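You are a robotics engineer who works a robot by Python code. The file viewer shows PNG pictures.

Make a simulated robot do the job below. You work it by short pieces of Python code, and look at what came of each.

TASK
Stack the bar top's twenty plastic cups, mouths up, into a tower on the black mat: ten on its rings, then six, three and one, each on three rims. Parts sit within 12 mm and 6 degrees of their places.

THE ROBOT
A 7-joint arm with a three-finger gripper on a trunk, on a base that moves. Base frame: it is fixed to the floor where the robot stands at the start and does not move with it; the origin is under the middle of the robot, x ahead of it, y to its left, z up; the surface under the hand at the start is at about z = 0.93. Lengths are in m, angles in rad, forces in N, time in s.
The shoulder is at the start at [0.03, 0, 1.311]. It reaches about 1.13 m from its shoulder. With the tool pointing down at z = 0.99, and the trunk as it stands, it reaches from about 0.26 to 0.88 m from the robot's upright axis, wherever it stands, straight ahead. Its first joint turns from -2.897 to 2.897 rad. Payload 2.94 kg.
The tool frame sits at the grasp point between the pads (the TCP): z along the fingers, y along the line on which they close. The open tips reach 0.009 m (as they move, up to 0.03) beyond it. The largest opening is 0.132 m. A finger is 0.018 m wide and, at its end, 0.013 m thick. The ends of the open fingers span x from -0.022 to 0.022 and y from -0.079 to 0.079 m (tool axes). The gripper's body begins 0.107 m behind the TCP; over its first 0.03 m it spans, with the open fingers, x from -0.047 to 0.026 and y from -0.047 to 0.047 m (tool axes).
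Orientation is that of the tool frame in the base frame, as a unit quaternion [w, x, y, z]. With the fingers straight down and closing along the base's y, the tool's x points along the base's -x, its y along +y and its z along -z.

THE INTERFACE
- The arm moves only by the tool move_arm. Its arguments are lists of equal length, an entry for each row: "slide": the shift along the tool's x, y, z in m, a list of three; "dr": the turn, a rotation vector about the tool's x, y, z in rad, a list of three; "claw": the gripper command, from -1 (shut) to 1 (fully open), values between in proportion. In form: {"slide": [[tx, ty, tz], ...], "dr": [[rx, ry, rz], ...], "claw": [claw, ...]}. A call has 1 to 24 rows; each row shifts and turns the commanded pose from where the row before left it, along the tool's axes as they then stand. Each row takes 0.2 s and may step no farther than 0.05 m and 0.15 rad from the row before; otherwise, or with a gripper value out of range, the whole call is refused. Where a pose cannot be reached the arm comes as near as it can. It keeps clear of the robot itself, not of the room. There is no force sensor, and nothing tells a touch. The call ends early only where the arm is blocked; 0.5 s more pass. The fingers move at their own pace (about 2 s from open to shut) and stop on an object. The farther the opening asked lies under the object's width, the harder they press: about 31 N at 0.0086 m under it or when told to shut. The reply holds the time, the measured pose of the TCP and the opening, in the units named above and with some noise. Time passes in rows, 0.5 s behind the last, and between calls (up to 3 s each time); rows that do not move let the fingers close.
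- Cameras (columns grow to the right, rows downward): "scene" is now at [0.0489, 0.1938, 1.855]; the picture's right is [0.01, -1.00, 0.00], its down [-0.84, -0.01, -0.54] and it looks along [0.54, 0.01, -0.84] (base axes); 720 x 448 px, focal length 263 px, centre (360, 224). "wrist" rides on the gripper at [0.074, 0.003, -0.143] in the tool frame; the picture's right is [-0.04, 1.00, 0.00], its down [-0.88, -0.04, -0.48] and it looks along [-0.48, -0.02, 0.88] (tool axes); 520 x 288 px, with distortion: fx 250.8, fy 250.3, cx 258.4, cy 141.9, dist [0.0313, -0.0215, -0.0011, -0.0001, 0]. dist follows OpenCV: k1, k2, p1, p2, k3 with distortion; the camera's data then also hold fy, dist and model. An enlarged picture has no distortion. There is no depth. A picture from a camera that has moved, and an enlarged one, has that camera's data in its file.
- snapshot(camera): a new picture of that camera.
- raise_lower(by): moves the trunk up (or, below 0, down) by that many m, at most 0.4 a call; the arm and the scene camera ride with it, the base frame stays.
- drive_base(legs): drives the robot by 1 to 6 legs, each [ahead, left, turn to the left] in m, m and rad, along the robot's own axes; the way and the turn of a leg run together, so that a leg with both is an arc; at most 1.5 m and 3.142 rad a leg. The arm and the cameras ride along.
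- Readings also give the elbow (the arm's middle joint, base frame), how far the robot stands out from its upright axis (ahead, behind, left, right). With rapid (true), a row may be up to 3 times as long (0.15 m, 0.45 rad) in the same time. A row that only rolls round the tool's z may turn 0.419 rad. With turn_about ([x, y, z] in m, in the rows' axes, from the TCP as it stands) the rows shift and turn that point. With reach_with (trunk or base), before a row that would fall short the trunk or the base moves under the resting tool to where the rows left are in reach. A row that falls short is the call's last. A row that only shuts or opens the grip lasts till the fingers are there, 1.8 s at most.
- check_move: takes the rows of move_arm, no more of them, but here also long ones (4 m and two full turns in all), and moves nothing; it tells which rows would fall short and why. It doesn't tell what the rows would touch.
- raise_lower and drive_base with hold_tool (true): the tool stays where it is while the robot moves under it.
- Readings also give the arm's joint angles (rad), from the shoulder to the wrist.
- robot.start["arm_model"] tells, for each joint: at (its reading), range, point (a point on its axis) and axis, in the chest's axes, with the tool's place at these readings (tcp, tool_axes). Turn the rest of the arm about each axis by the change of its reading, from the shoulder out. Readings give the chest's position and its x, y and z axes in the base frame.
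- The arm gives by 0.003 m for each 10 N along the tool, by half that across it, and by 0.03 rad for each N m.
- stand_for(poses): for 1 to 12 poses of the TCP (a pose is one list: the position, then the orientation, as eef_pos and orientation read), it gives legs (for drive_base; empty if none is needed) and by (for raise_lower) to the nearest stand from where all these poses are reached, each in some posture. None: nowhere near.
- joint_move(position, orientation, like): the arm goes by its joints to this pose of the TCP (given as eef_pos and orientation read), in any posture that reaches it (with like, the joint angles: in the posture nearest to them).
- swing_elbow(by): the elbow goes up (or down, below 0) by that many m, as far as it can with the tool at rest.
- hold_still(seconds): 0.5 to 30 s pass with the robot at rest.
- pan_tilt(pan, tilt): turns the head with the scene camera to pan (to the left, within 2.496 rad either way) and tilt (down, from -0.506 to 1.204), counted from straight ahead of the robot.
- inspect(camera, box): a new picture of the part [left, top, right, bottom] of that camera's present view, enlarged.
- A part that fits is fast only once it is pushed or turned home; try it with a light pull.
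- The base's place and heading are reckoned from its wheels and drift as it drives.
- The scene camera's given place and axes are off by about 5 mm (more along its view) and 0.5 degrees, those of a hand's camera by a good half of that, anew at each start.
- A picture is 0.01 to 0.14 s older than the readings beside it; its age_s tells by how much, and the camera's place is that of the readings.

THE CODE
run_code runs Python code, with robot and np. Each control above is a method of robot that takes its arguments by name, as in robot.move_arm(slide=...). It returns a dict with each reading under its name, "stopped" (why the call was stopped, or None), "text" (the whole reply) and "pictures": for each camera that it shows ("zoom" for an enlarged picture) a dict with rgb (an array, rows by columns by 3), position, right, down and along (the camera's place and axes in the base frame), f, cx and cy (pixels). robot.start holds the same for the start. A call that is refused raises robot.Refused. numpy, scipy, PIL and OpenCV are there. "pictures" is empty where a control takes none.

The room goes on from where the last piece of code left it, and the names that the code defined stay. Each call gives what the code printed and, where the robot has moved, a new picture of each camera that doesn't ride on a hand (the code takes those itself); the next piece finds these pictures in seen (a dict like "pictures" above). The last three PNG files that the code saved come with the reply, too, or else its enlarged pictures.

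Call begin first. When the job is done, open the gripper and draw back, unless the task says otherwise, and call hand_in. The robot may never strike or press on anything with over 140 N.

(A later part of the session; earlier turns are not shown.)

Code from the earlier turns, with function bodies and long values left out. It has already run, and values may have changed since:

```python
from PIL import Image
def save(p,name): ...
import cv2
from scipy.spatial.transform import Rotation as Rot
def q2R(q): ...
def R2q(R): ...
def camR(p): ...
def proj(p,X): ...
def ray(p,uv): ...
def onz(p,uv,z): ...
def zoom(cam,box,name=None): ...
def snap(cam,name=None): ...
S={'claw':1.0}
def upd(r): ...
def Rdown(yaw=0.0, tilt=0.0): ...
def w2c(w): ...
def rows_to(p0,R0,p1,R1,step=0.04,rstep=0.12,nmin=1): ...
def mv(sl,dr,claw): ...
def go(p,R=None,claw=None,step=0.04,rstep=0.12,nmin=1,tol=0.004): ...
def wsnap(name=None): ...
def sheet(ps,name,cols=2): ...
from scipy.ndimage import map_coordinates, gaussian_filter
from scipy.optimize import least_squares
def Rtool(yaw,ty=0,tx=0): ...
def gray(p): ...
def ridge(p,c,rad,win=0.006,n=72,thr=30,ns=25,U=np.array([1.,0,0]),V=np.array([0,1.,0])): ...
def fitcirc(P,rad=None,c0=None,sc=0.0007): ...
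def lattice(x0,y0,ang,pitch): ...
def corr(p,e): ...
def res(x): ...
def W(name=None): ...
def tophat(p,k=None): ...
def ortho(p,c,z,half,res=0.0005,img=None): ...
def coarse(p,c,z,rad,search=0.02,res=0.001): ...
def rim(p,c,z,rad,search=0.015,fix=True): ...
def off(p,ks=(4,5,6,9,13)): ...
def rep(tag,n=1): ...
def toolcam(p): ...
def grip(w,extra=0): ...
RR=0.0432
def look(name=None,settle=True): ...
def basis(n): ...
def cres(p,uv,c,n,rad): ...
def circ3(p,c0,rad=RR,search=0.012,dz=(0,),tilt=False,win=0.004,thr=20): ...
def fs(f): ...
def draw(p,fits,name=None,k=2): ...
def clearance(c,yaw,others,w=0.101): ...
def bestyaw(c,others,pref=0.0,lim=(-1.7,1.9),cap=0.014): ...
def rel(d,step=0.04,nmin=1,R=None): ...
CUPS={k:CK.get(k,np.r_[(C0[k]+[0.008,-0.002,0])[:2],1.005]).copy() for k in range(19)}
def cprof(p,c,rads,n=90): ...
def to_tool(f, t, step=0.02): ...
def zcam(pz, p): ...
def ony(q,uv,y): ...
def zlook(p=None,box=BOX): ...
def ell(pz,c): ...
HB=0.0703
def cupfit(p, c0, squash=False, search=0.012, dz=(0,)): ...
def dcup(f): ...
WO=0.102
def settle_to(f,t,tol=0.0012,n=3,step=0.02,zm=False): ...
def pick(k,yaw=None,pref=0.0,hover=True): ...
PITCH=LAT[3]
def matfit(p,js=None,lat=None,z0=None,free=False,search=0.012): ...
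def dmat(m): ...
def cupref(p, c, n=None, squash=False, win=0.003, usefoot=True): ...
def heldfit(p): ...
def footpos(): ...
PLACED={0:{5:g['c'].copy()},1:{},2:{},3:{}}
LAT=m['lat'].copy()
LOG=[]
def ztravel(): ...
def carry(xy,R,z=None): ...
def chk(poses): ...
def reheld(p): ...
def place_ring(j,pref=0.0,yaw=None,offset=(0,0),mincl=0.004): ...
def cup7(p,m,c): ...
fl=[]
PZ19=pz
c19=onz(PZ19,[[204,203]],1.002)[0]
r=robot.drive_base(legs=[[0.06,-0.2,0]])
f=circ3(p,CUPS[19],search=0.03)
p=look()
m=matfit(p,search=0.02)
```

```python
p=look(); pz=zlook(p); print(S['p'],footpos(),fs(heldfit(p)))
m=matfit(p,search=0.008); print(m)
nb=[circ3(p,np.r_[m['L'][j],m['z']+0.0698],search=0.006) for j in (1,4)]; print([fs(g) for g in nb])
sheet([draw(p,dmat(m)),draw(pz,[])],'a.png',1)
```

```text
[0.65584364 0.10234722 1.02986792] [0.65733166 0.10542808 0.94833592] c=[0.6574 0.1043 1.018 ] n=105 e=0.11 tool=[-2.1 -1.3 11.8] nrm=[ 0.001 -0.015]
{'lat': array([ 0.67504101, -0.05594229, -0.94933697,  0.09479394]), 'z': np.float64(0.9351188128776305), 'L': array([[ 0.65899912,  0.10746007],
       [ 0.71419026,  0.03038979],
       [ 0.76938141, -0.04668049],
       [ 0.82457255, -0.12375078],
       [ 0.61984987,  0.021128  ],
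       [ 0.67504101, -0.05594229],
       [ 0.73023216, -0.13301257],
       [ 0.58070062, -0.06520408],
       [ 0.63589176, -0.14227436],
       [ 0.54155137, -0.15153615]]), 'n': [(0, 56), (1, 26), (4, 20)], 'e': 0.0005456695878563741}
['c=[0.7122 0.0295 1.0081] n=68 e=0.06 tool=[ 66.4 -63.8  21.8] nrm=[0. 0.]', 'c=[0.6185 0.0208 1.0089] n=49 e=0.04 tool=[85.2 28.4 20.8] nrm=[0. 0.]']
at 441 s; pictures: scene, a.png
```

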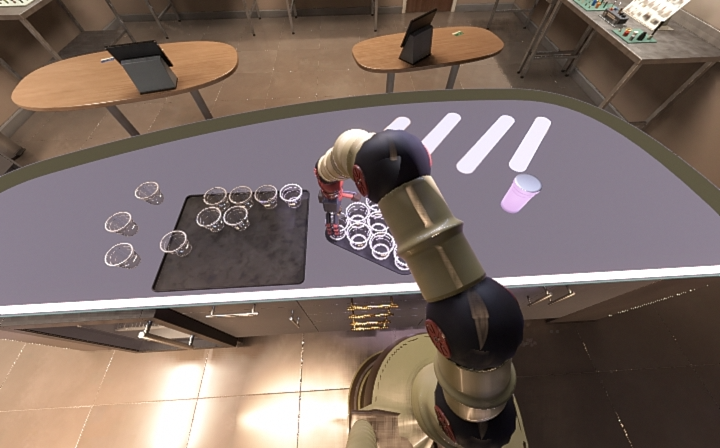

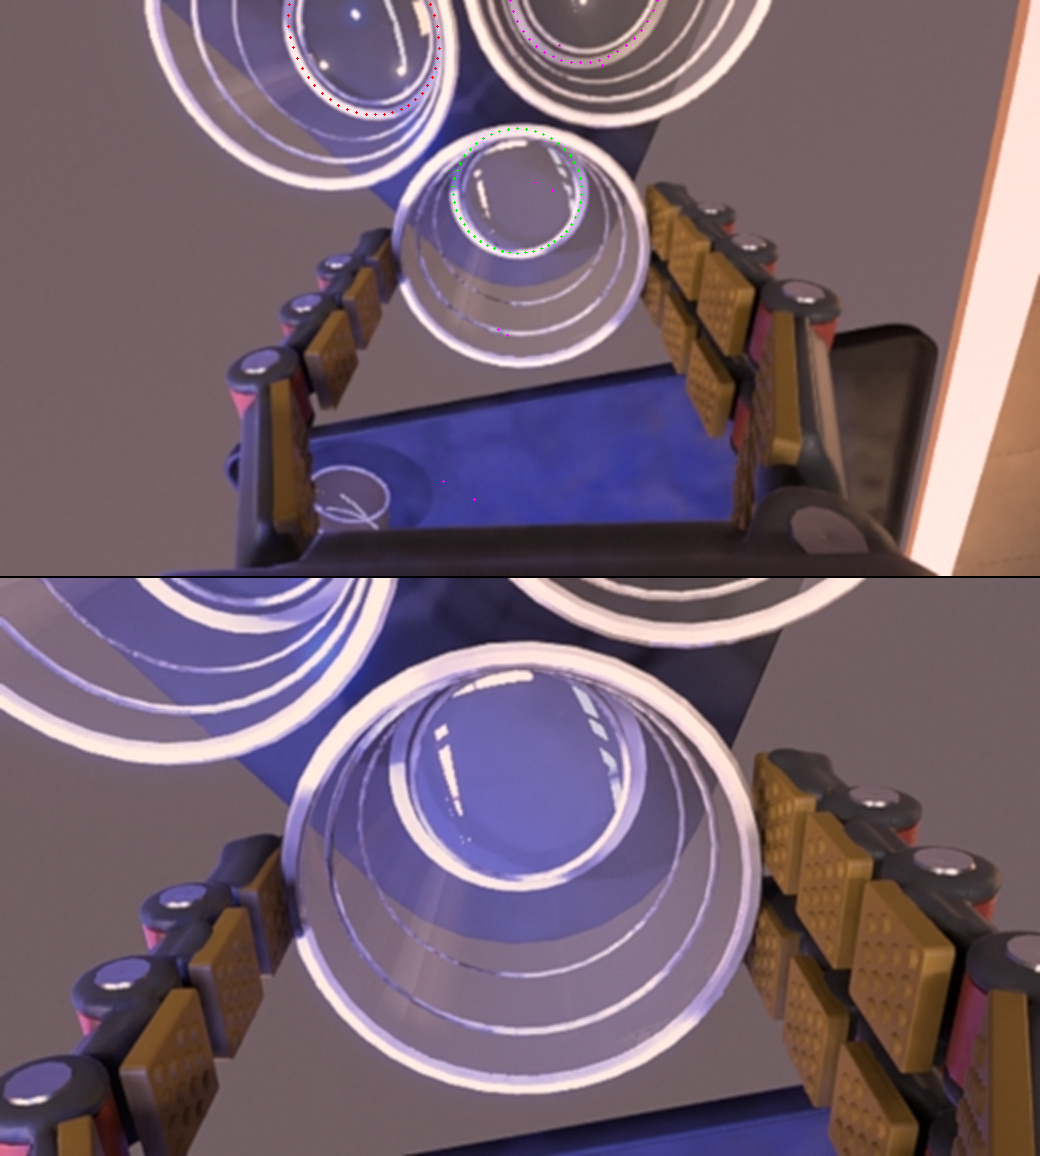

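```python
H=0.072
def nodes(lat,k):
    x0,y0,ang,pitch=lat; a=np.array([np.cos(ang),np.sin(ang)]); b=np.array([np.cos(ang-np.pi/3),np.sin(ang-np.pi/3)])
    ij=[(i,j) for j in range(4-k) for i in range(4-k-j)]
    return np.array([[x0,y0]+pitch*((i+k/3-1)*a+(j+k/3-1)*b) for i,j in ij])
assert np.allclose(nodes(LAT,0),lattice(*LAT))
ZR=1.007
def towerfit(p,lat=None,z0=None,search=0.012,tiers=None,skip=()):
    lat=LAT if lat is None else lat; z=ZR if z0 is None else z0
    ids=[(k,j) for k in PLACED for j in PLACED[k] if (tiers is None or k in tiers) and (k,j) not in skip]
    def cen(x): 
        N={k:nodes(np.r_[x[:3],PITCH],k) for k in range(4)}; return [np.r_[N[k][j],x[3]+k*H] for k,j in ids]
    a=np.linspace(0,2*np.pi,48,endpoint=False); circ=RR*np.c_[np.cos(a),np.sin(a),0*a]
    th=cv2.GaussianBlur(np.minimum(tophat(p),90),(0,0),0.8); P=np.concatenate([c+circ for c in cen(np.r_[lat[:3],z])])
    cc=(P-p['position'])@camR(p).T; P=P[(cc[:,2]>0.03)&(np.abs(cc[:,0]/cc[:,2])<1.2)&(np.abs(cc[:,1]/cc[:,2])<0.8)]; best=(-1,)
    for dz in (-0.003,0,0.003):
      for dx in np.arange(-search,search+1e-6,0.002):
        for dy in np.arange(-search,search+1e-6,0.002):
            uv=proj(p,P+[dx,dy,dz]); sc=map_coordinates(th,[uv[:,1],uv[:,0]],order=1).sum()
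            if sc>best[0]: best=(sc,dx,dy,dz)
    x=np.array([lat[0]+best[1],lat[1]+best[2],lat[2],z+best[3]])
    def vis(c):
        q=(c-p['position'])@camR(p).T; return q[2]>0.05 and abs(q[0]/q[2])<1.3 and abs(q[1]/q[2])<1.0
    for it in range(2):
        C=cen(x); ob=[(i,ridge(p,c,RR,win=0.0045,thr=30,n=90)) for i,c in enumerate(C) if vis(c)]; ob=[(i,u_) for i,u_ in ob if len(u_)>15]; C0_=C
        def fun(x):
            C=cen(x)
            return np.r_[np.concatenate([(np.linalg.norm(onz(p,u_,C[i][2])[:,:2]-C[i][:2],axis=1)-RR)*(p['position'][2]-C0_[i][2])/(p['position'][2]-C[i][2]) for i,u_ in ob]),(x[2]-lat[2])*0.05]
        s=least_squares(fun,x,loss='cauchy',f_scale=0.0007,x_scale=[.001,.001,.005,.001]); x=s.x
    return dict(lat=np.r_[x[:3],PITCH],z=x[3],C=dict(zip(ids,cen(x))),n=[(ids[i],len(u_)) for i,u_ in ob],e=float(np.median(np.abs(s.fun))),N=int((np.abs(s.fun)<0.0012).sum()))
def dtow(t): return [dict(c=c,rad=RR) for c in t['C'].values()]
def tgt(t,k,j): return np.r_[nodes(t['lat'],k)[j],t['z']+k*H]   # where the lip's centre belongs
def rimpos(): return S['p']+S['R']@S['held']
t=towerfit(p,search=0.01); print(t['lat'],t['z'],t['n'],t['e'],t['N']); print(tgt(t,0,0),rimpos(),footpos())
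def err(t,k,j): return footpos()+[0,0,HB]-tgt(t,k,j)
rel(-err(t,0,0)+[0,0,0.006],step=0.005); p=look(); t=towerfit(p,t['lat'],t['z'],0.002); print(err(t,0,0)*1000,t['e'])
rel(-err(t,0,0)+[0,0,0.0008],step=0.004); p=look(); t=towerfit(p,t['lat'],t['z'],0.002); print(err(t,0,0)*1000,t['e'],fs(heldfit(p)))
draw(p,dtow(t),'a.png')
```

```text
[ 0.67268382 -0.05633661 -0.95742418  0.09479394] 1.0074299165063456 [((0, 1), 52), ((0, 4), 37)] 0.0001148638919183284 90
[0.65796391 0.10719014 1.00742992] [0.65700449 0.10490453 1.01863321] [0.65733166 0.10542808 0.94833592]
[-0.28463978  0.36276737  5.87689541] 0.00010267694605333783
[ 0.13094243 -0.42062031  1.15587749] 0.00011390008029160277 c=[0.6571 0.1066 1.0075] n=98 e=0.12 tool=[-2.2 -1.3 11.8] nrm=[-0.001 -0.011]
at 444 s; pictures: scene, a.png
```

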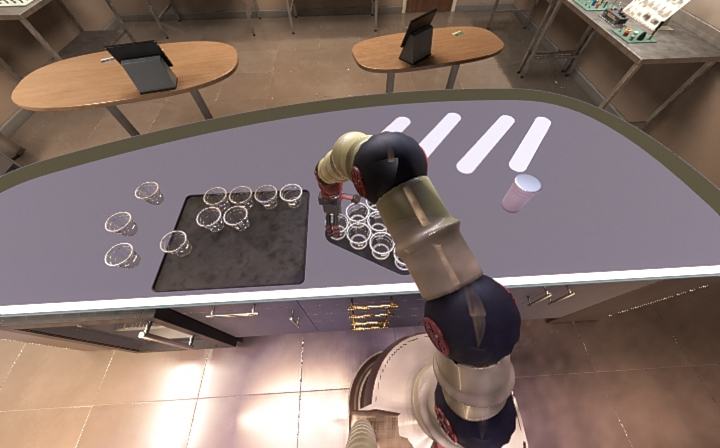

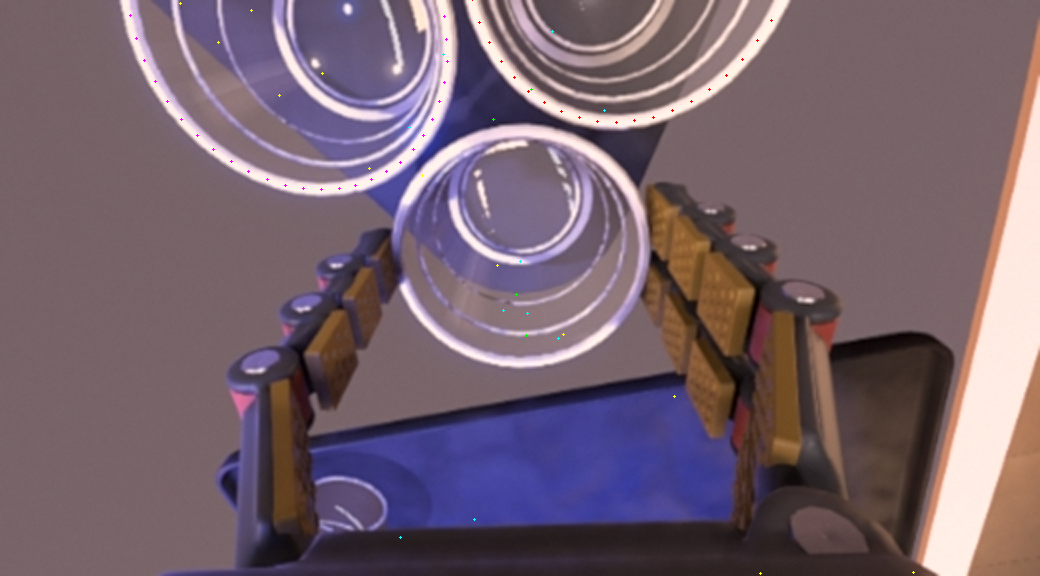

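```python
_proj=proj
def proj(p,X):
    X=np.atleast_2d(np.asarray(X,float)); uv=_proj(p,X); c=(X-np.asarray(p['position']))@camR(p).T
    bad=(c[:,2]<0.02)|((c[:,0]**2+c[:,1]**2)>2.6*c[:,2]**2) if p.get('dist') is not None else c[:,2]<0.02
    uv[bad]=-9999; return uv
grip(WO); rel([0,0,0.04],step=0.015); p=look(); t=towerfit(p,t['lat'],t['z'],0.004); g=cupref(p,tgt(t,0,0)); print(fs(g),((g['c']-tgt(t,0,0))*1000).round(1))
PLACED[0][0]=np.r_[lattice(*LAT)[0],1.007]
rel([0,0,0.08]); go([0.62,-0.1,1.2],Rdown(0),tol=0.01)
r=robot.drive_base(legs=[[-0.03,0.42,0]]); upd(r); print(r['robot x, y, heading'],r['stopped'])
def survey(pos,R,name=None,search=0.02):
    global LAT,ZR
    go(pos,R,tol=0.012); p=look(); t=towerfit(p,search=search); print(t['lat'].round(4),round(t['z'],4),'e',round(t['e'],5),t['N']); fl=[]
    for (k,j),c in t['C'].items():
        g=circ3(p,c,search=0.005)
        if g is not None and g['n']>45: fl.append(g); print('  ',(k,j),((g['c']-c)*1000).round(1),g['n'])
        else: print('  ',(k,j),'not seen')
    LAT=t['lat'].copy(); ZR=t['z']; draw(p,fl,name); return p,t
p,t=survey([0.62,-0.04,1.18],Rtool(-0.1,0.15),'a.png')
m=matfit(p,lat=t['lat'],search=0.004); print('rings',m['lat'].round(4),m['z'],m['e'])
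```

```text
c=[0.658  0.1064 1.0069] n=118 e=0.16 tool=[-3.1 -1.4 53.6] nrm=[ 0.001 -0.006] [ 0.6 -0.8 -0.8]
[0.0269, 0.2264, 0.014] None
[ 0.6718 -0.0604 -0.9526  0.0948] 1.0073 e 0.00035 689
   (0, 5) [0.1 1.1 1.1] 120
   (0, 2) [-0.9  0.   1. ] 119
   (0, 6) [0.4 0.1 0.9] 95
   (0, 3) [-2.6  1.3  0.7] 111
   (0, 1) [-0.5 -0.5  0.8] 89
   (0, 8) [-0.2  0.1  1.2] 95
   (0, 4) [-0.6 -0.2  2.5] 112
   (0, 7) [0.1 0.2 2. ] 120
   (0, 9) [-0.1  0.2  0.5] 93
   (0, 0) [ 0.7 -0.9  1.4] 55
rings [ 0.6715 -0.0593 -0.9549  0.0948] 0.9373329938950553 0.00031717000584270986
at 457 s; pictures: scene, a.png
```

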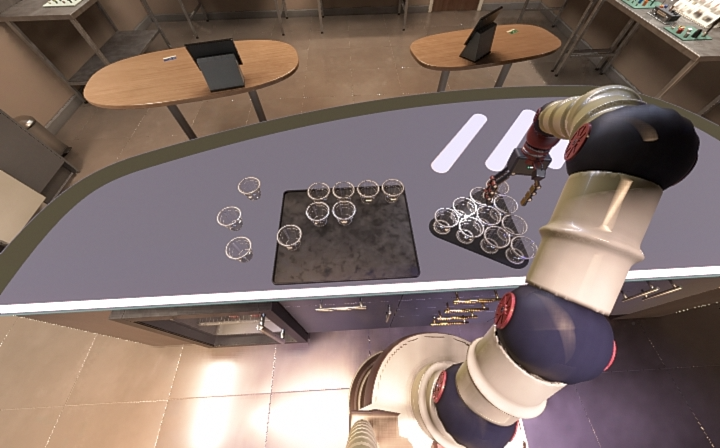

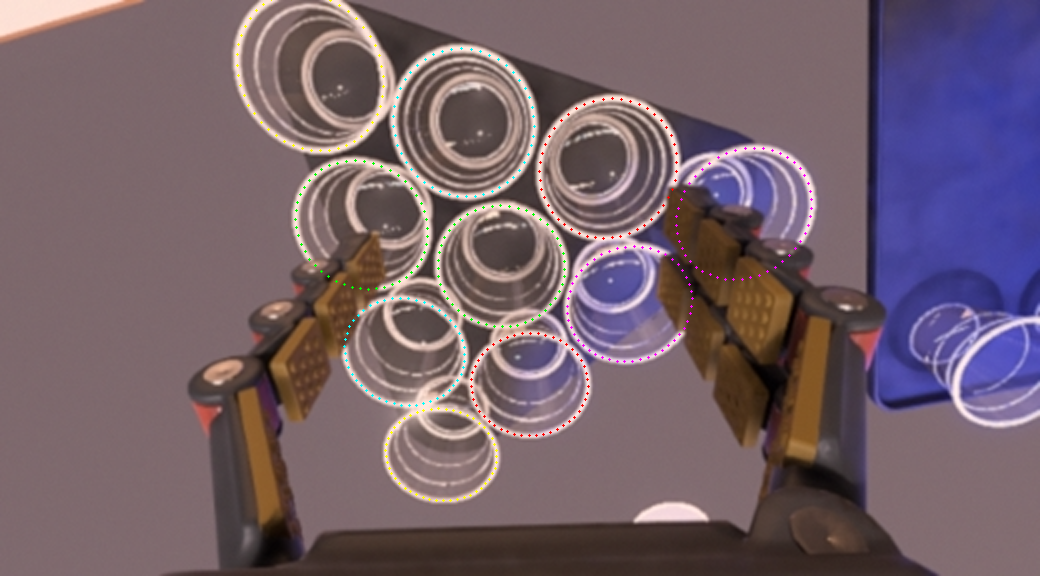

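```python
def place_tier(k,j,pref=0.0,yaw=None,gap=0.0008,lim=(-1.7,1.9)):
    N=nodes(LAT,k); others=[N[i] for i in PLACED[k]]
    if yaw is None: yaw,cl=bestyaw(N[j],others,pref,lim=lim,cap=0.016)
    cl=clearance(N[j],yaw,others,WO); assert cl>0.01,cl
    carry(N[j],Rdown(yaw)); p=look(); h=reheld(p); t=towerfit(p); assert t['e']<0.0007 and t['N']>80,t
    # the three cups below and the neighbours must still be in place
    for (kk,jj),c in t['C'].items():
        if (kk==k-1 and np.linalg.norm(c[:2]-tgt(t,k,j)[:2])<0.07) or (kk==k and np.linalg.norm(c[:2]-tgt(t,k,j)[:2])<0.11):
            g=circ3(p,c,search=0.006); d=None if g is None else ((g['c']-c)*1000).round(1)
            print('   ',(kk,jj),d,None if g is None else g['n'],end='')
            assert g is None or g['n']<50 or np.abs(d[:2]).max()<5,'a cup has moved'
    print()
    for hh,st in ((0.025,0.02),(0.008,0.009),(gap,0.004)):
        for it in range(3):
            rel(-err(t,k,j)+[0,0,hh],step=st); p=look(); t=towerfit(p,t['lat'],t['z'],0.004); assert t['e']<0.0007 and t['N']>60,t
            d=err(t,k,j)-[0,0,hh]
            if hh>0.02 and np.abs(d).max()<0.004: break
            if hh>0.005 and np.abs(d).max()<0.0015: break
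            if hh<0.005 and np.abs(d[:2]).max()<0.002 and d[2]<0.001: break
    h=heldfit(p); print('tier',k,j,'yaw %.2f clear %.1f'%(yaw,cl*1000),'err',(d*1000).round(1),'held',(S['held']*1000).round(1),(h['t']*1000).round(1),h['nrm'][:2].round(3),'N',t['N'])
    assert np.abs(d).max()<0.003
    grip(WO); rel([0,0,0.04],step=0.012); p=look(); t=towerfit(p,t['lat'],t['z'],0.004); g=cupref(p,tgt(t,k,j))
    print('  placed',fs(g),'off',((g['c']-tgt(t,k,j))*1000).round(1))
    PLACED[k][j]=np.r_[N[j],1.007+k*H]; LOG.append(draw(p,dcup(g)+dtow(t)))
    rel([0,0,0.05]); return p
H=0.0727
print(nodes(LAT,1).round(3))
pick(12,pref=0.0); place_tier(1,1,pref=0.0); Image.fromarray(LOG[-1]).save('a.png')
```

```text
[[ 0.661  0.049]
 [ 0.716 -0.029]
 [ 0.771 -0.106]
 [ 0.622 -0.038]
 [ 0.677 -0.115]
 [ 0.583 -0.124]]
pick 12 yaw -0.84 clear 14.6 pre [-1.8 -0.1  9.8] held c=[0.809  0.3022 1.0132] n=56 e=0.17 tool=[-2.  -0.1  9.9] nrm=[0.002 0.004] w 0.0893
    (0, 5) [0.  1.4 1.8] 74    (0, 2) [-0.7  0.1  0.9] 119    (0, 1) [-0.5 -0.3  1. ] 101
tier 1 1 yaw 0.00 clear 1000.0 err [0.4 0.  0.5] held [-2.2 -1.2  8.7] [-2.2 -1.2  8.6] [ 0.002 -0.006] N 385
  placed c=[ 0.7199 -0.0301  1.0793] n=113 e=0.13 tool=[-2.  -1.2 51. ] nrm=[-0.001 -0.001] off [ 0.8 -0.2 -1.2]
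at 481 s; pictures: scene, a.png
```

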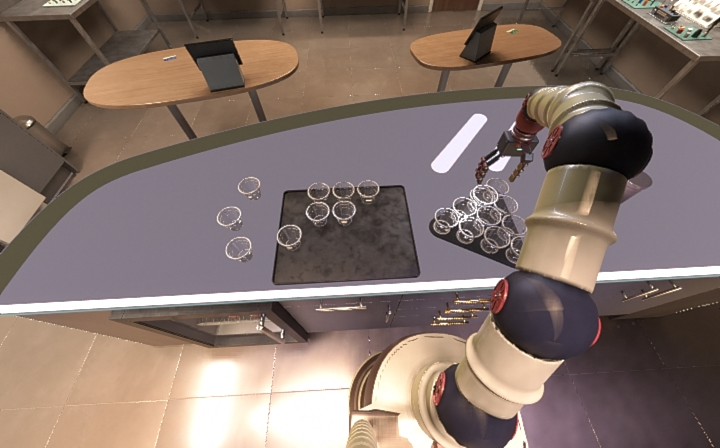

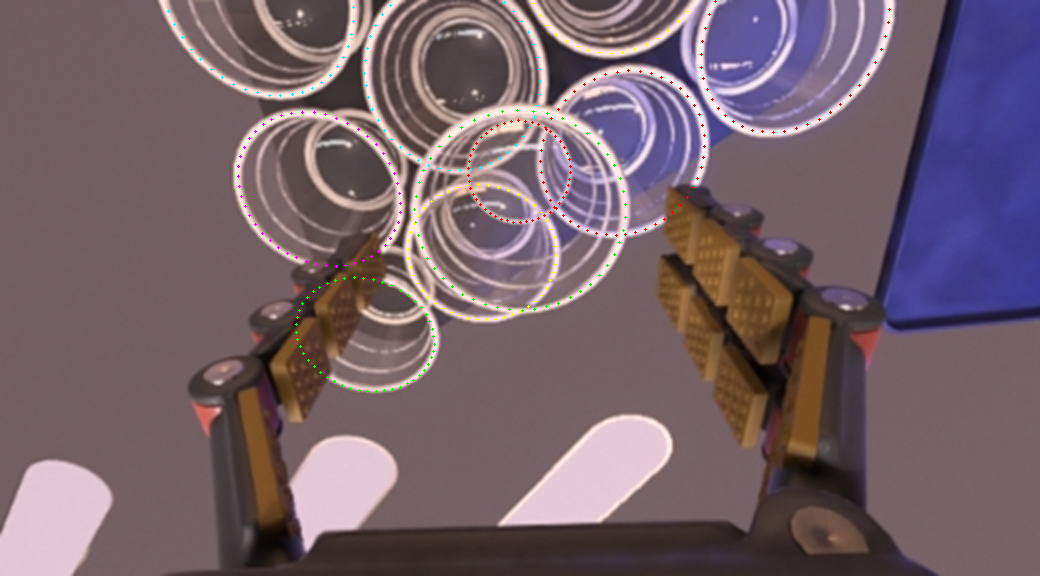

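```python
H=0.0718
pick(10,pref=0.3); place_tier(1,4,pref=0.0)
pick(13,pref=0.0); place_tier(1,2,pref=-0.3)
sheet(LOG[-2:],'a.png',1)
```

```text
pick 10 yaw 0.96 clear 12.7 pre [-2.7 -1.  10.3] held c=[0.6934 0.5064 1.0159] n=92 e=0.17 tool=[-1.9 -1.8  9.6] nrm=[ 0.013 -0.008] w 0.089
    (0, 5) [-0.1  0.5  2.1] 81    (0, 6) [ 0.7 -0.3  1. ] 103    (0, 8) [-0.2 -0.2  1.3] 71    (1, 1) [ 1.4  0.5 -1.7] 79
tier 1 4 yaw 0.64 clear 16.1 err [ 0.1 -0.3  0.2] held [-1.3 -1.3  8.3] [-1.2 -1.2  8. ] [-0.007 -0.004] N 505
  placed c=[ 0.6787 -0.1154  1.079 ] n=117 e=0.18 tool=[-2.7 -1.9 49.3] nrm=[-0.007 -0.002] off [ 0.6 -0.1 -0.4]
pick 13 yaw -0.84 clear 14.0 pre [-2.7 -1.   9.9] held c=[0.8044 0.4063 1.0117] n=79 e=0.13 tool=[-5.7  0.2 13. ] nrm=[0.014 0.002] w 0.0893
    (0, 2) [-0.6  0.1  1.3] 90    (0, 6) [0.3 0.1 1.5] 94    (0, 3) [-2.3  0.8  0.8] 103    (1, 1) [ 0.9 -0.3  1.3] 54    (1, 4) [0.4 0.6 1.8] 58
tier 1 2 yaw -0.46 clear 16.6 err [-0.6 -0.3 -0.3] held [-4.4 -0.8 10.1] [-4.6 -0.7 10.6] [ 0.004 -0.001] N 280
  placed c=[ 0.7731 -0.1114  1.0785] n=108 e=0.16 tool=[-5.2 -0.5 51. ] nrm=[0.006 0.001] off [ 1.3 -1.1 -0.9]
at 539 s; pictures: scene, a.png
```

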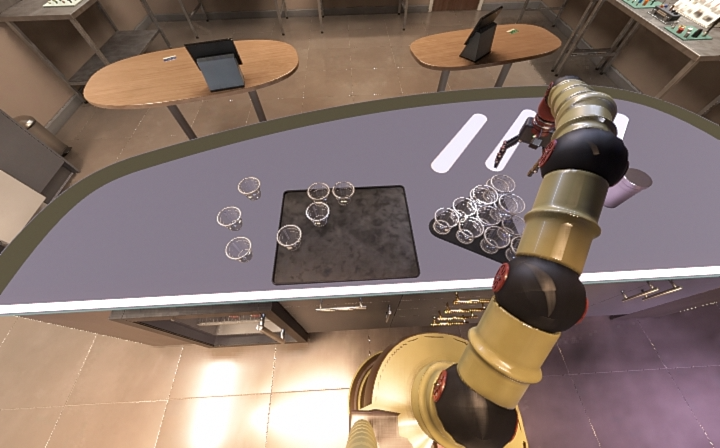

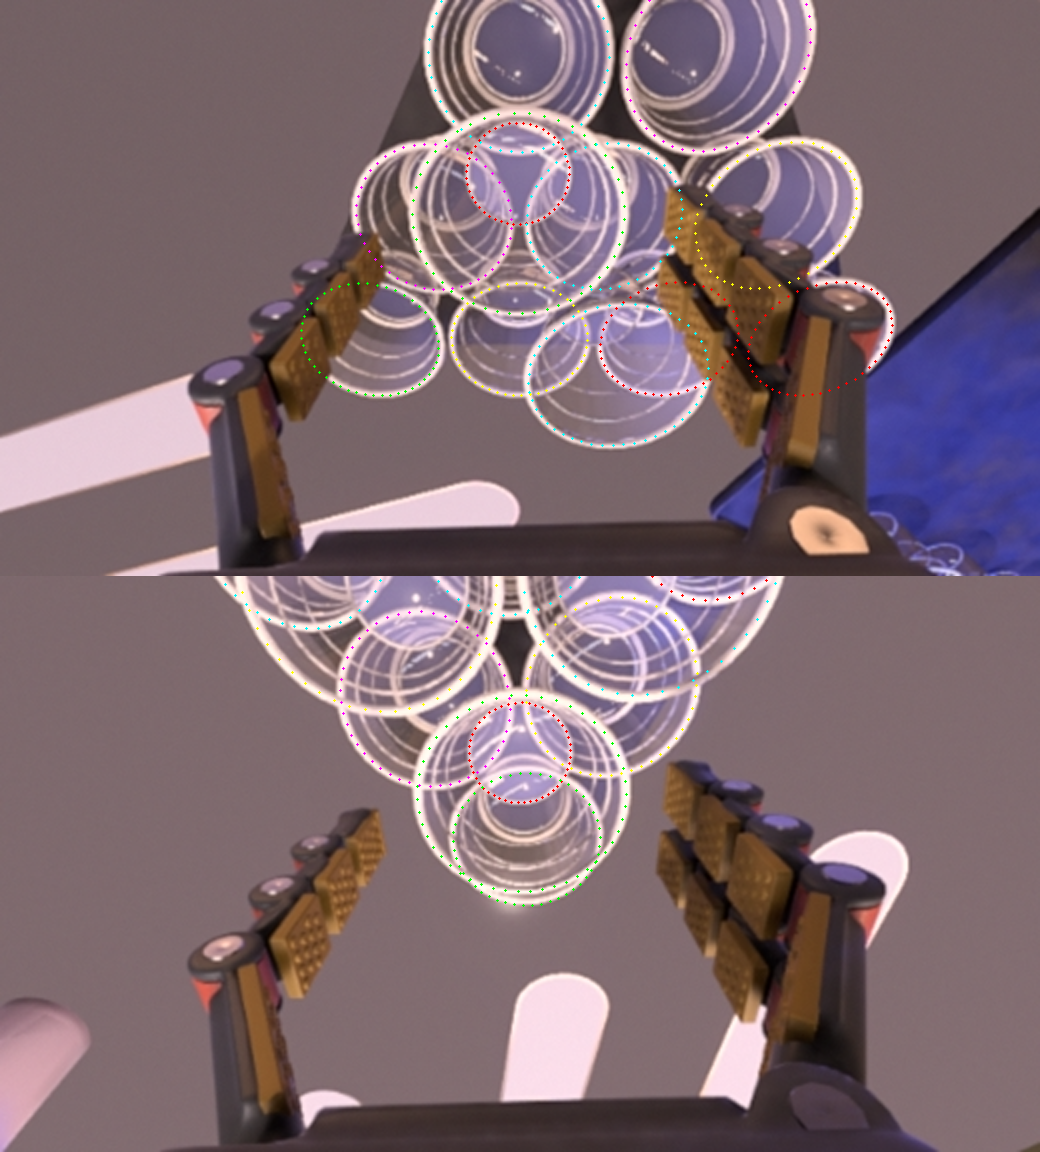

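```python
pick(11,pref=0.3); place_tier(1,3,pref=-0.3)
pick(14,pref=0.0); place_tier(1,5,pref=0.3)
sheet(LOG[-2:],'a.png',1)
```

```text
pick 11 yaw 0.30 clear 37.9 pre [-2.5 -1.   9. ] held c=[0.6833 0.6091 1.0149] n=72 e=0.08 tool=[-3.4 -0.7  9.5] nrm=[0.001 0.004] w 0.089
    (0, 5) [-0.3  1.3  1.1] 78    (0, 4) [-0.7  0.1  1.5] 101    (0, 7) [0.1 0.3 1.4] 98    (1, 1) [ 1.2 -0.3 -1.1] 94    (1, 4) [ 1.1 -0.1 -0.5] 75
tier 1 3 yaw -0.30 clear 21.1 err [-0.9 -1.6 -0.4] held [-2.6 -0.9  7.7] [-2.8 -0.9  7.9] [ 0.002 -0.007] N 695
  placed c=[ 0.6234 -0.0401  1.079 ] n=120 e=0.15 tool=[-2.4 -1.3 46.9] nrm=[ 0.003 -0.   ] off [ 0.5 -1.9 -0.2]
pick 14 yaw -0.84 clear 15.0 pre [-2.4 -1.4 11. ] held c=[0.792  0.5123 1.0157] n=83 e=0.10 tool=[-2.7 -0.2 10.8] nrm=[-0.     0.018] w 0.0895
    (0, 8) [-0.6 -0.2  2. ] 91    (0, 7) [-0.   0.2  2.5] 75    (0, 9) [-0.8  0.3  2.6] 80    (1, 4) [0.3 0.2 0.6] 93    (1, 3) [ 0.8 -0.9 -0.5] 78
tier 1 5 yaw 0.64 clear 16.1 err [0.5 0.5 0.3] held [-3.6 -1.1 10.1] [-3.7 -1.2  9.9] [ 0.002 -0.002] N 521
  placed c=[ 0.5836 -0.1216  1.0787] n=119 e=0.18 tool=[-4.5 -1.5 49.8] nrm=[-0.004 -0.003] off [0.8 1.1 0.4]
at 597 s; pictures: scene, a.png
```

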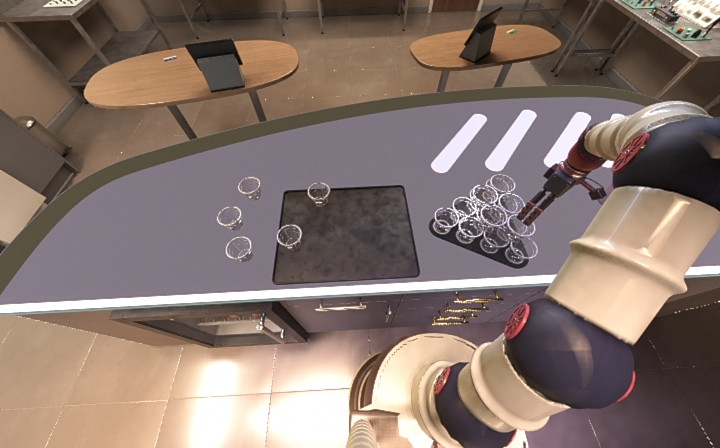

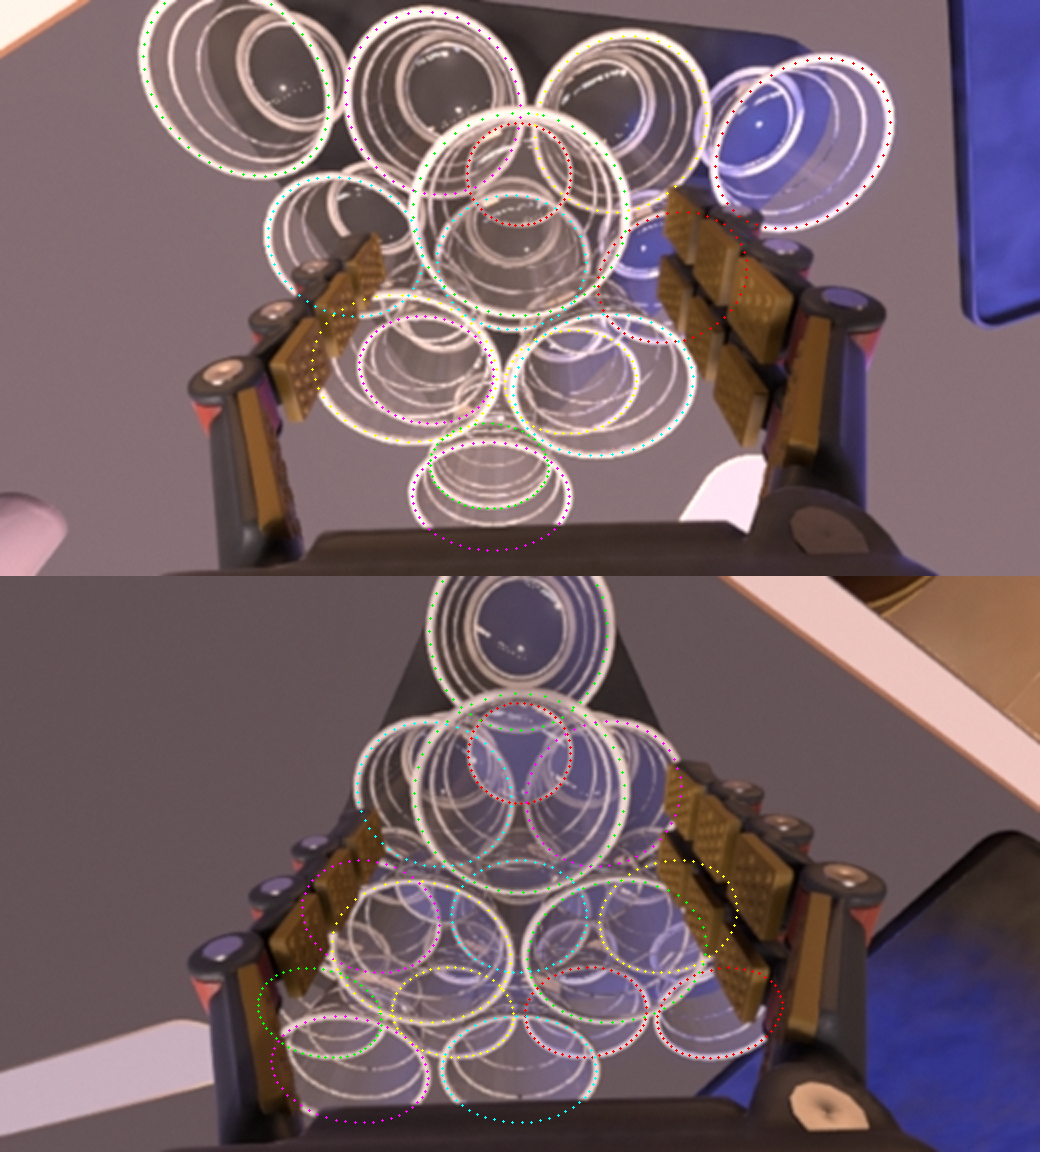

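```python
pick(7,pref=0.0); place_tier(1,0,pref=-1.5)
Image.fromarray(LOG[-1]).save('b.png')
rel([0,0,0.04])
p,t=survey([0.64,-0.04,1.23],Rtool(-0.1,0.15),'a.png',search=0.01)
```

```text
pick 7 yaw 0.00 clear 68.5 pre [-3.2  0.7 10.6] held c=[0.5703 0.7038 1.0161] n=105 e=0.10 tool=[-2.6 -0.6 10.5] nrm=[-0.002  0.006] w 0.0891
Traceback (most recent call last):
  File "code54", line 2, in <module>
    pick(7,pref=0.0); place_tier(1,0,pref=-1.5)
                      ~~~~~~~~~~^^^^^^^^^^^^^^^
  File "code51", line 6, in place_tier
    carry(N[j],Rdown(yaw)); p=look(); h=reheld(p); t=towerfit(p); assert t['e']<0.0007 and t['N']>80,t
                                        ~~~~~~^^^
  File "code35", line 3, in reheld
    h=heldfit(p); assert h is not None and h['n']>70 and np.abs(h['t']-S['held']).max()<0.005 and np.abs(h['nrm'][:2]).max()<0.04,fs(h)
                         ^^^^^^^^^^^^^^^^^^^^^^^^^^^^^^^^^^^^^^^^^^^^^^^^^^^^^^^^^^^^^^^^^^^^^^^^^^^^^^^^^^^^^^^^^^^^^^^^^^^^^^^^
AssertionError: c=[0.6599 0.0462 1.1851] n=62 e=0.15 tool=[-2.5 -0.9  9.8] nrm=[ 0.004 -0.002]
at 618 s; pictures: scene
```

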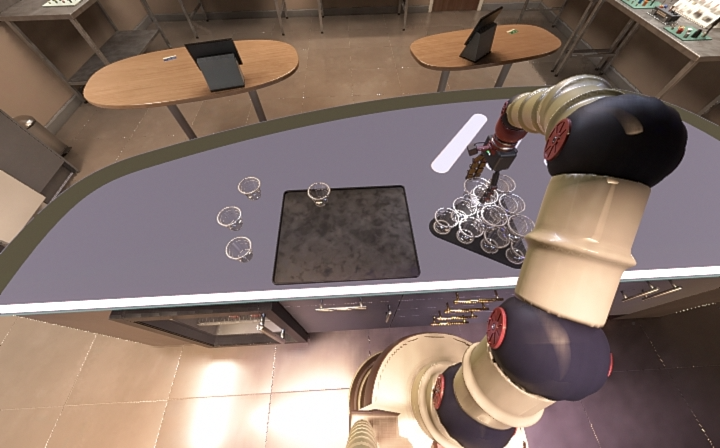

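```python
p=look(); h=heldfit(p); print(fs(h),S['r']['grip_width']); im0=draw(p,dcup(h))
def reheld(p):
    h=heldfit(p); assert h is not None and h['n']>50 and np.abs(h['t']-S['held']).max()<0.005 and np.abs(h['nrm'][:2]).max()<0.04 and S['r']['grip_width']>0.0885,fs(h)
    if h['n']>92 and h['nb']>40: S['held']=h['t'].copy(); S['heldn']=S['R'].T@h['nrm']
    return h
place_tier(1,0,pref=-1.5)
sheet([im0,LOG[-1]],'b.png',1)
rel([0,0,0.04])
p,t=survey([0.64,-0.04,1.23],Rtool(-0.1,0.15),'a.png',search=0.01)
```

```text
c=[0.66   0.0467 1.1848] n=68 e=0.14 tool=[-2.2 -0.6 10. ] nrm=[0.009 0.002] 0.0891
    (0, 1) [-0.8  0.3  1.1] 80    (0, 4) [-0.4  0.7  1.7] 91    (0, 0) [ 0.1 -0.3  1.7] 79    (1, 1) [0.2 0.3 0.7] 84    (1, 3) [ 0.2 -1.5  0.2] 86
tier 1 0 yaw -1.44 clear 16.9 err [0.3 0.4 0.5] held [-2.6 -0.6 10.5] [-2.4 -0.4 10.7] [-0.     0.012] N 517
  placed c=[0.6619 0.0479 1.079 ] n=105 e=0.14 tool=[-3.   0.8 51.5] nrm=[0.006 0.002] off [0.7 0.2 0.5]
[ 0.6723 -0.06   -0.9536  0.0948] 1.008 e 0.00043 949
   (0, 5) [-0.8  0.9  1.6] 83
   (0, 2) [-0.8  0.3  0.5] 86
   (0, 6) [0.5 0.4 0.7] 70
   (0, 3) [-2.4  1.5  0.2] 87
   (0, 1) [-1.2 -0.2  1. ] 83
   (0, 8) [-0.5  0.2  0.9] 96
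   (0, 4) [-0.9 -0.   2.5] 100
   (0, 7) [0.4 0.9 2.1] 99
   (0, 9) [-0.3 -0.  -0.3] 76
   (0, 0) [-0.2 -0.4  0.5] 76
   (1, 1) [ 0.5 -0.1 -0.1] 115
   (1, 4) [ 0.3 -0.2 -0.2] 94
   (1, 2) [ 0.2 -0.5  0.2] 98
   (1, 3) [-0.1 -1.7  1.1] 119
   (1, 5) [ 1.2  0.8 -0.4] 115
   (1, 0) [ 0.4 -0.1  0.6] 83
at 633 s; pictures: scene, b.png, a.png
```

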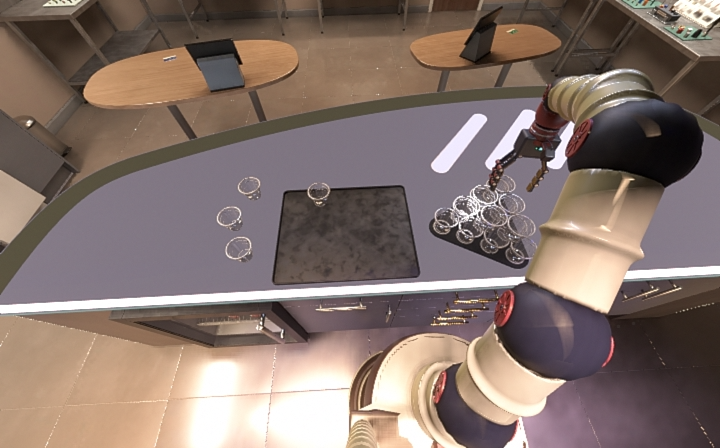

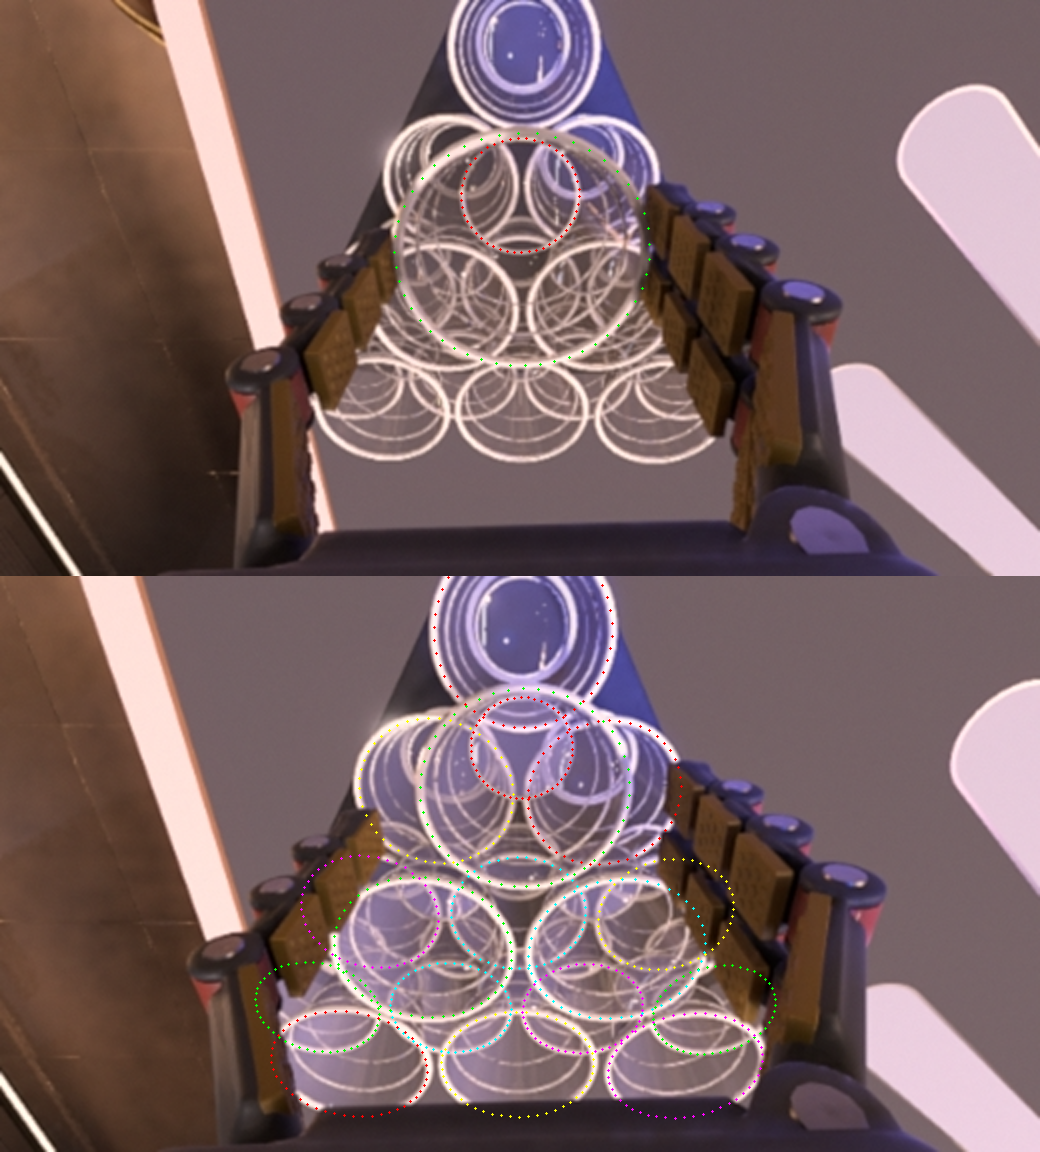

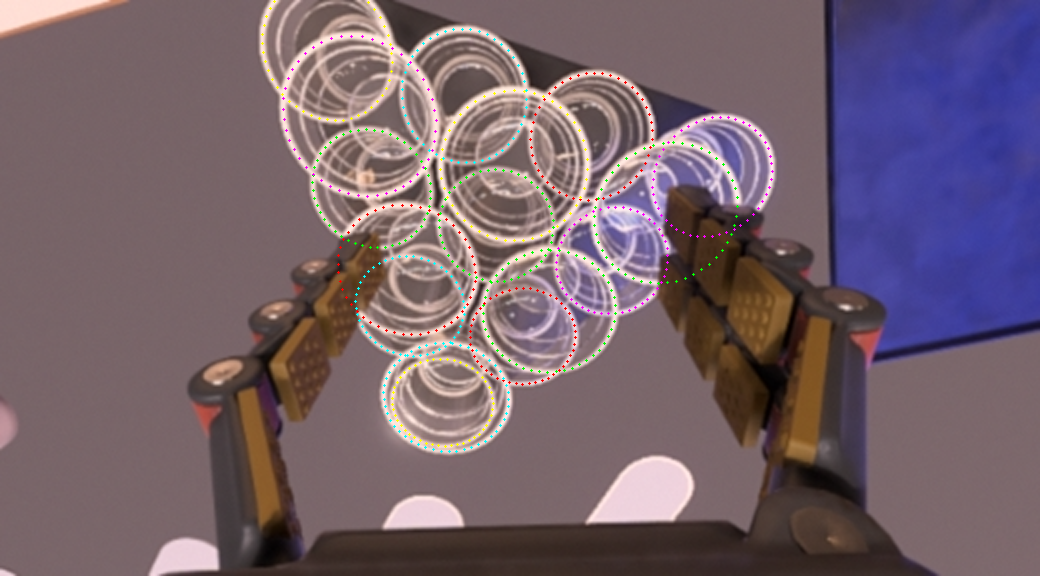

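```python
VIA=np.array([0.60,0.32])
def carry(xy,R,z=None):
    z=ztravel() if z is None else z
    if np.linalg.norm(S['p'][:2]-LAT[:2])>0.45:
        if S['p'][2]<1.115: rel([0,0,1.12-S['p'][2]],step=0.025)
        go([*VIA,z],Rot.from_matrix([S['R'],R]).mean().as_matrix(),step=0.03,rstep=0.1,tol=0.012)
    elif S['p'][2]<z-0.005: rel([0,0,z-S['p'][2]],step=0.025)
    assert S['p'][2]>z-0.01
    go([*xy,z],R,step=0.03,rstep=0.1,tol=0.012)
def leave():
    go([*VIA,S['p'][2]],Rdown(0.3),tol=0.012)
leave(); go([0.56,0.72,1.18],Rtool(0.6,0.0),tol=0.012); p=look(); fl=[]
for k in CUPS:
    g=circ3(p,CUPS[k]-[0,0,0.003],search=0.03); print(k,CUPS[k].round(3),fs(g))
    if g is not None and g['n']>55: fl.append(g); CUPS[k]=g['c'].copy()
draw(p,fl,'a.png')
print(chk([([*CUPS[15][:2],1.12],Rdown(0.3)),([*CUPS[15][:2],1.01],Rdown(0.3))]))
```

```text
15 [0.782 0.616 1.005] c=[0.7839 0.6212 1.0054] n=63 e=0.08 tool=[-130.  -208.8  175.6] nrm=[0. 0.]
16 [0.804 0.903 1.005] c=[0.8092 0.9211 0.9993] n=112 e=0.31 tool=[-319.8   24.8  181.1] nrm=[0. 0.]
17 [0.648 0.943 1.005] c=[0.6514 0.9581 0.9996] n=68 e=0.17 tool=[-210.3  144.3  181.8] nrm=[0. 0.]
18 [0.513 0.874 1.005] c=[0.5142 0.8808 1.0004] n=60 e=0.09 tool=[-53.3 157.6 182.1] nrm=[0. 0.]
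every row is in reach
at 640 s; pictures: scene, a.png
```

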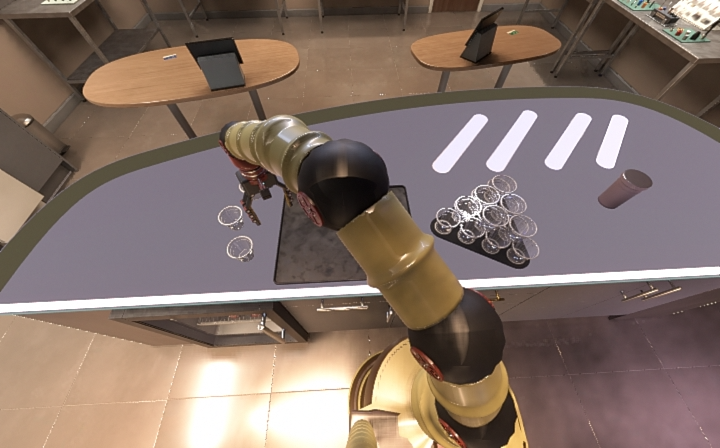

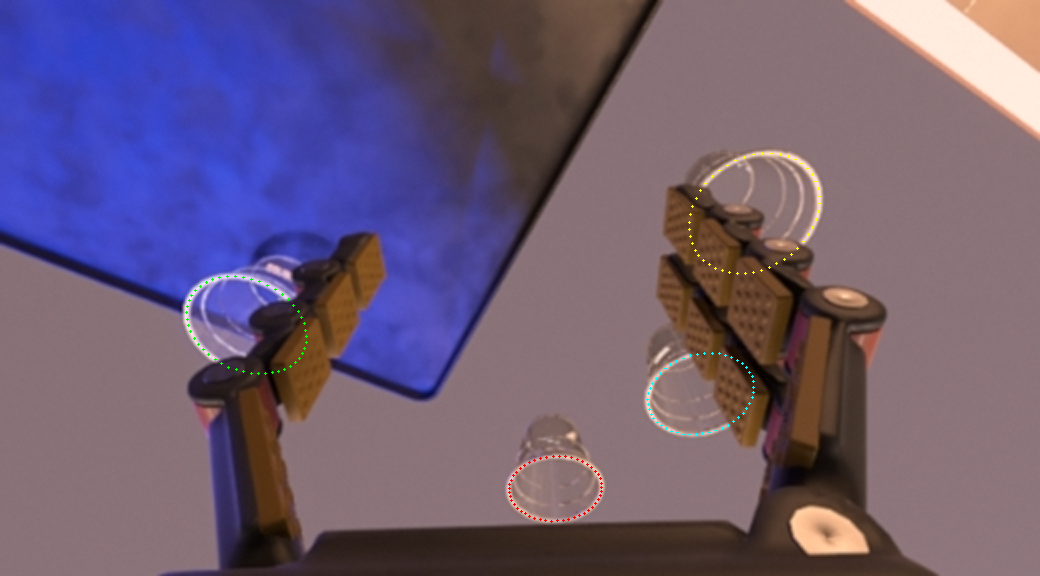

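```python
pick(18,pref=0.6); place_tier(2,1,pref=0.0)
leave(); go([0.72,0.55,1.13],Rdown(0.3),tol=0.012)
pick(15,pref=0.3); place_tier(2,2,pref=0.0)
sheet(LOG[-2:],'a.png',1)
```

```text
pick 18 yaw 0.60 clear 104.2 pre [-2.  -1.4 10. ] held c=[0.5154 0.8848 1.0138] n=98 e=0.27 tool=[-0.8 -0.9  8. ] nrm=[0.029 0.015] w 0.0892
    (1, 1) [-0.  -0.1  0.7] 100    (1, 4) [0.  0.4 0.9] 72    (1, 2) [ 0.2 -0.4  0.3] 98
tier 2 1 yaw 0.00 clear 1000.0 err [ 0.4 -0.3  0.7] held [-1.4 -1.3 10.2] [-1.3 -1.2 10.1] [0.004 0.005] N 544
  placed c=[ 0.7226 -0.0854  1.1508] n=117 e=0.12 tool=[-0.8  0.  53. ] nrm=[-0.001  0.002] off [-0.   0.5 -1.5]
pick 15 yaw 0.30 clear 187.8 pre [-2.   0.6  8.6] held c=[0.788  0.6166 1.0142] n=87 e=0.13 tool=[-1.9 -1.6  8.6] nrm=[ 0.007 -0.013] w 0.0893
    (1, 4) [ 0.1 -0.1  0.7] 66    (1, 3) [-0.  -1.9  1.3] 107    (1, 5) [1.4 1.1 1.3] 74    (2, 1) [ 0.8  0.4 -2. ] 107
tier 2 2 yaw 0.00 clear 38.6 err [-0.9 -0.2 -0.4] held [-1.9 -1.6  8.6] [-1.4 -1.2  7.1] [ 0.001 -0.007] N 687
  placed c=[ 0.6248 -0.0938  1.1513] n=118 e=0.11 tool=[-1.3 -1.5 49.9] nrm=[-0.022 -0.001] off [-1.9 -0.9 -1.1]
at 701 s; pictures: scene, a.png
```

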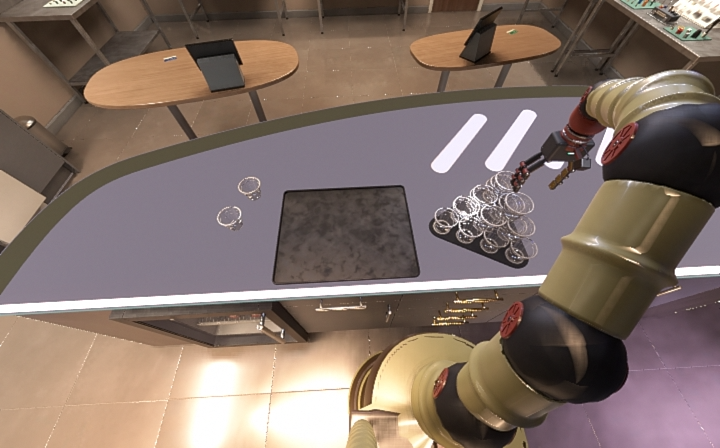

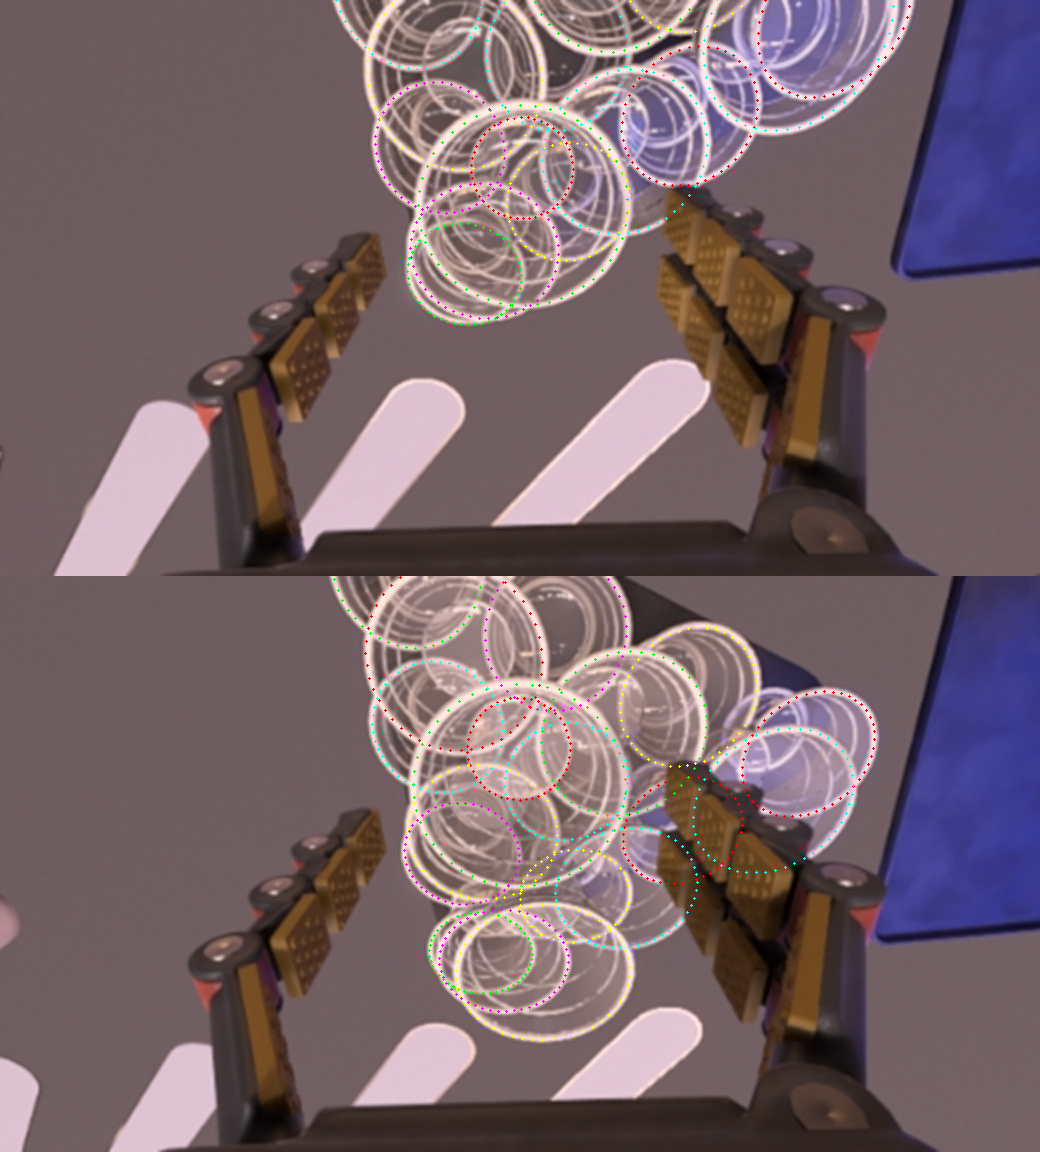

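```python
def drive_to(x,y,h=0.0):
    x0,y0,h0=S['r']['robot x, y, heading']; d=np.array([x-x0,y-y0]); hm=0.5*(h0+h); c,s=np.cos(hm),np.sin(hm)
    r=robot.drive_base(legs=[[float(c*d[0]+s*d[1]),float(-s*d[0]+c*d[1]),float(h-h0)]]); upd(r); print('base',r['robot x, y, heading'],r['stopped'],r['eef_pos']); assert not r['stopped']; return r
leave(); go([0.56,0.32,1.25],Rdown(0),tol=0.012)
drive_to(-0.03,0.80)
go([0.70,0.92,1.16],Rdown(0),tol=0.012); p=look(); fl=[]
for k in CUPS:
    g=circ3(p,CUPS[k],search=0.035); print(k,CUPS[k].round(3),fs(g))
    if g is not None and g['n']>55: fl.append(g); CUPS[k]=g['c'].copy()
draw(p,fl,'a.png')
print(chk([([*CUPS[16][:2],1.12],Rdown(0.0)),([*CUPS[16][:2],1.005],Rdown(0.0))]))
```

```text
base [-0.0317, 0.7972, 0.005] None [0.5019, 0.8859, 1.2514]
16 [0.809 0.921 0.999] c=[0.8121 0.9219 1.0015] n=120 e=0.16 tool=[-110.2    2.   159.8] nrm=[0. 0.]
17 [0.651 0.958 1.   ] c=[0.6543 0.9582 1.0025] n=86 e=0.07 tool=[ 47.6  37.9 159. ] nrm=[0. 0.]
every row is in reach
at 713 s; pictures: scene, a.png
```

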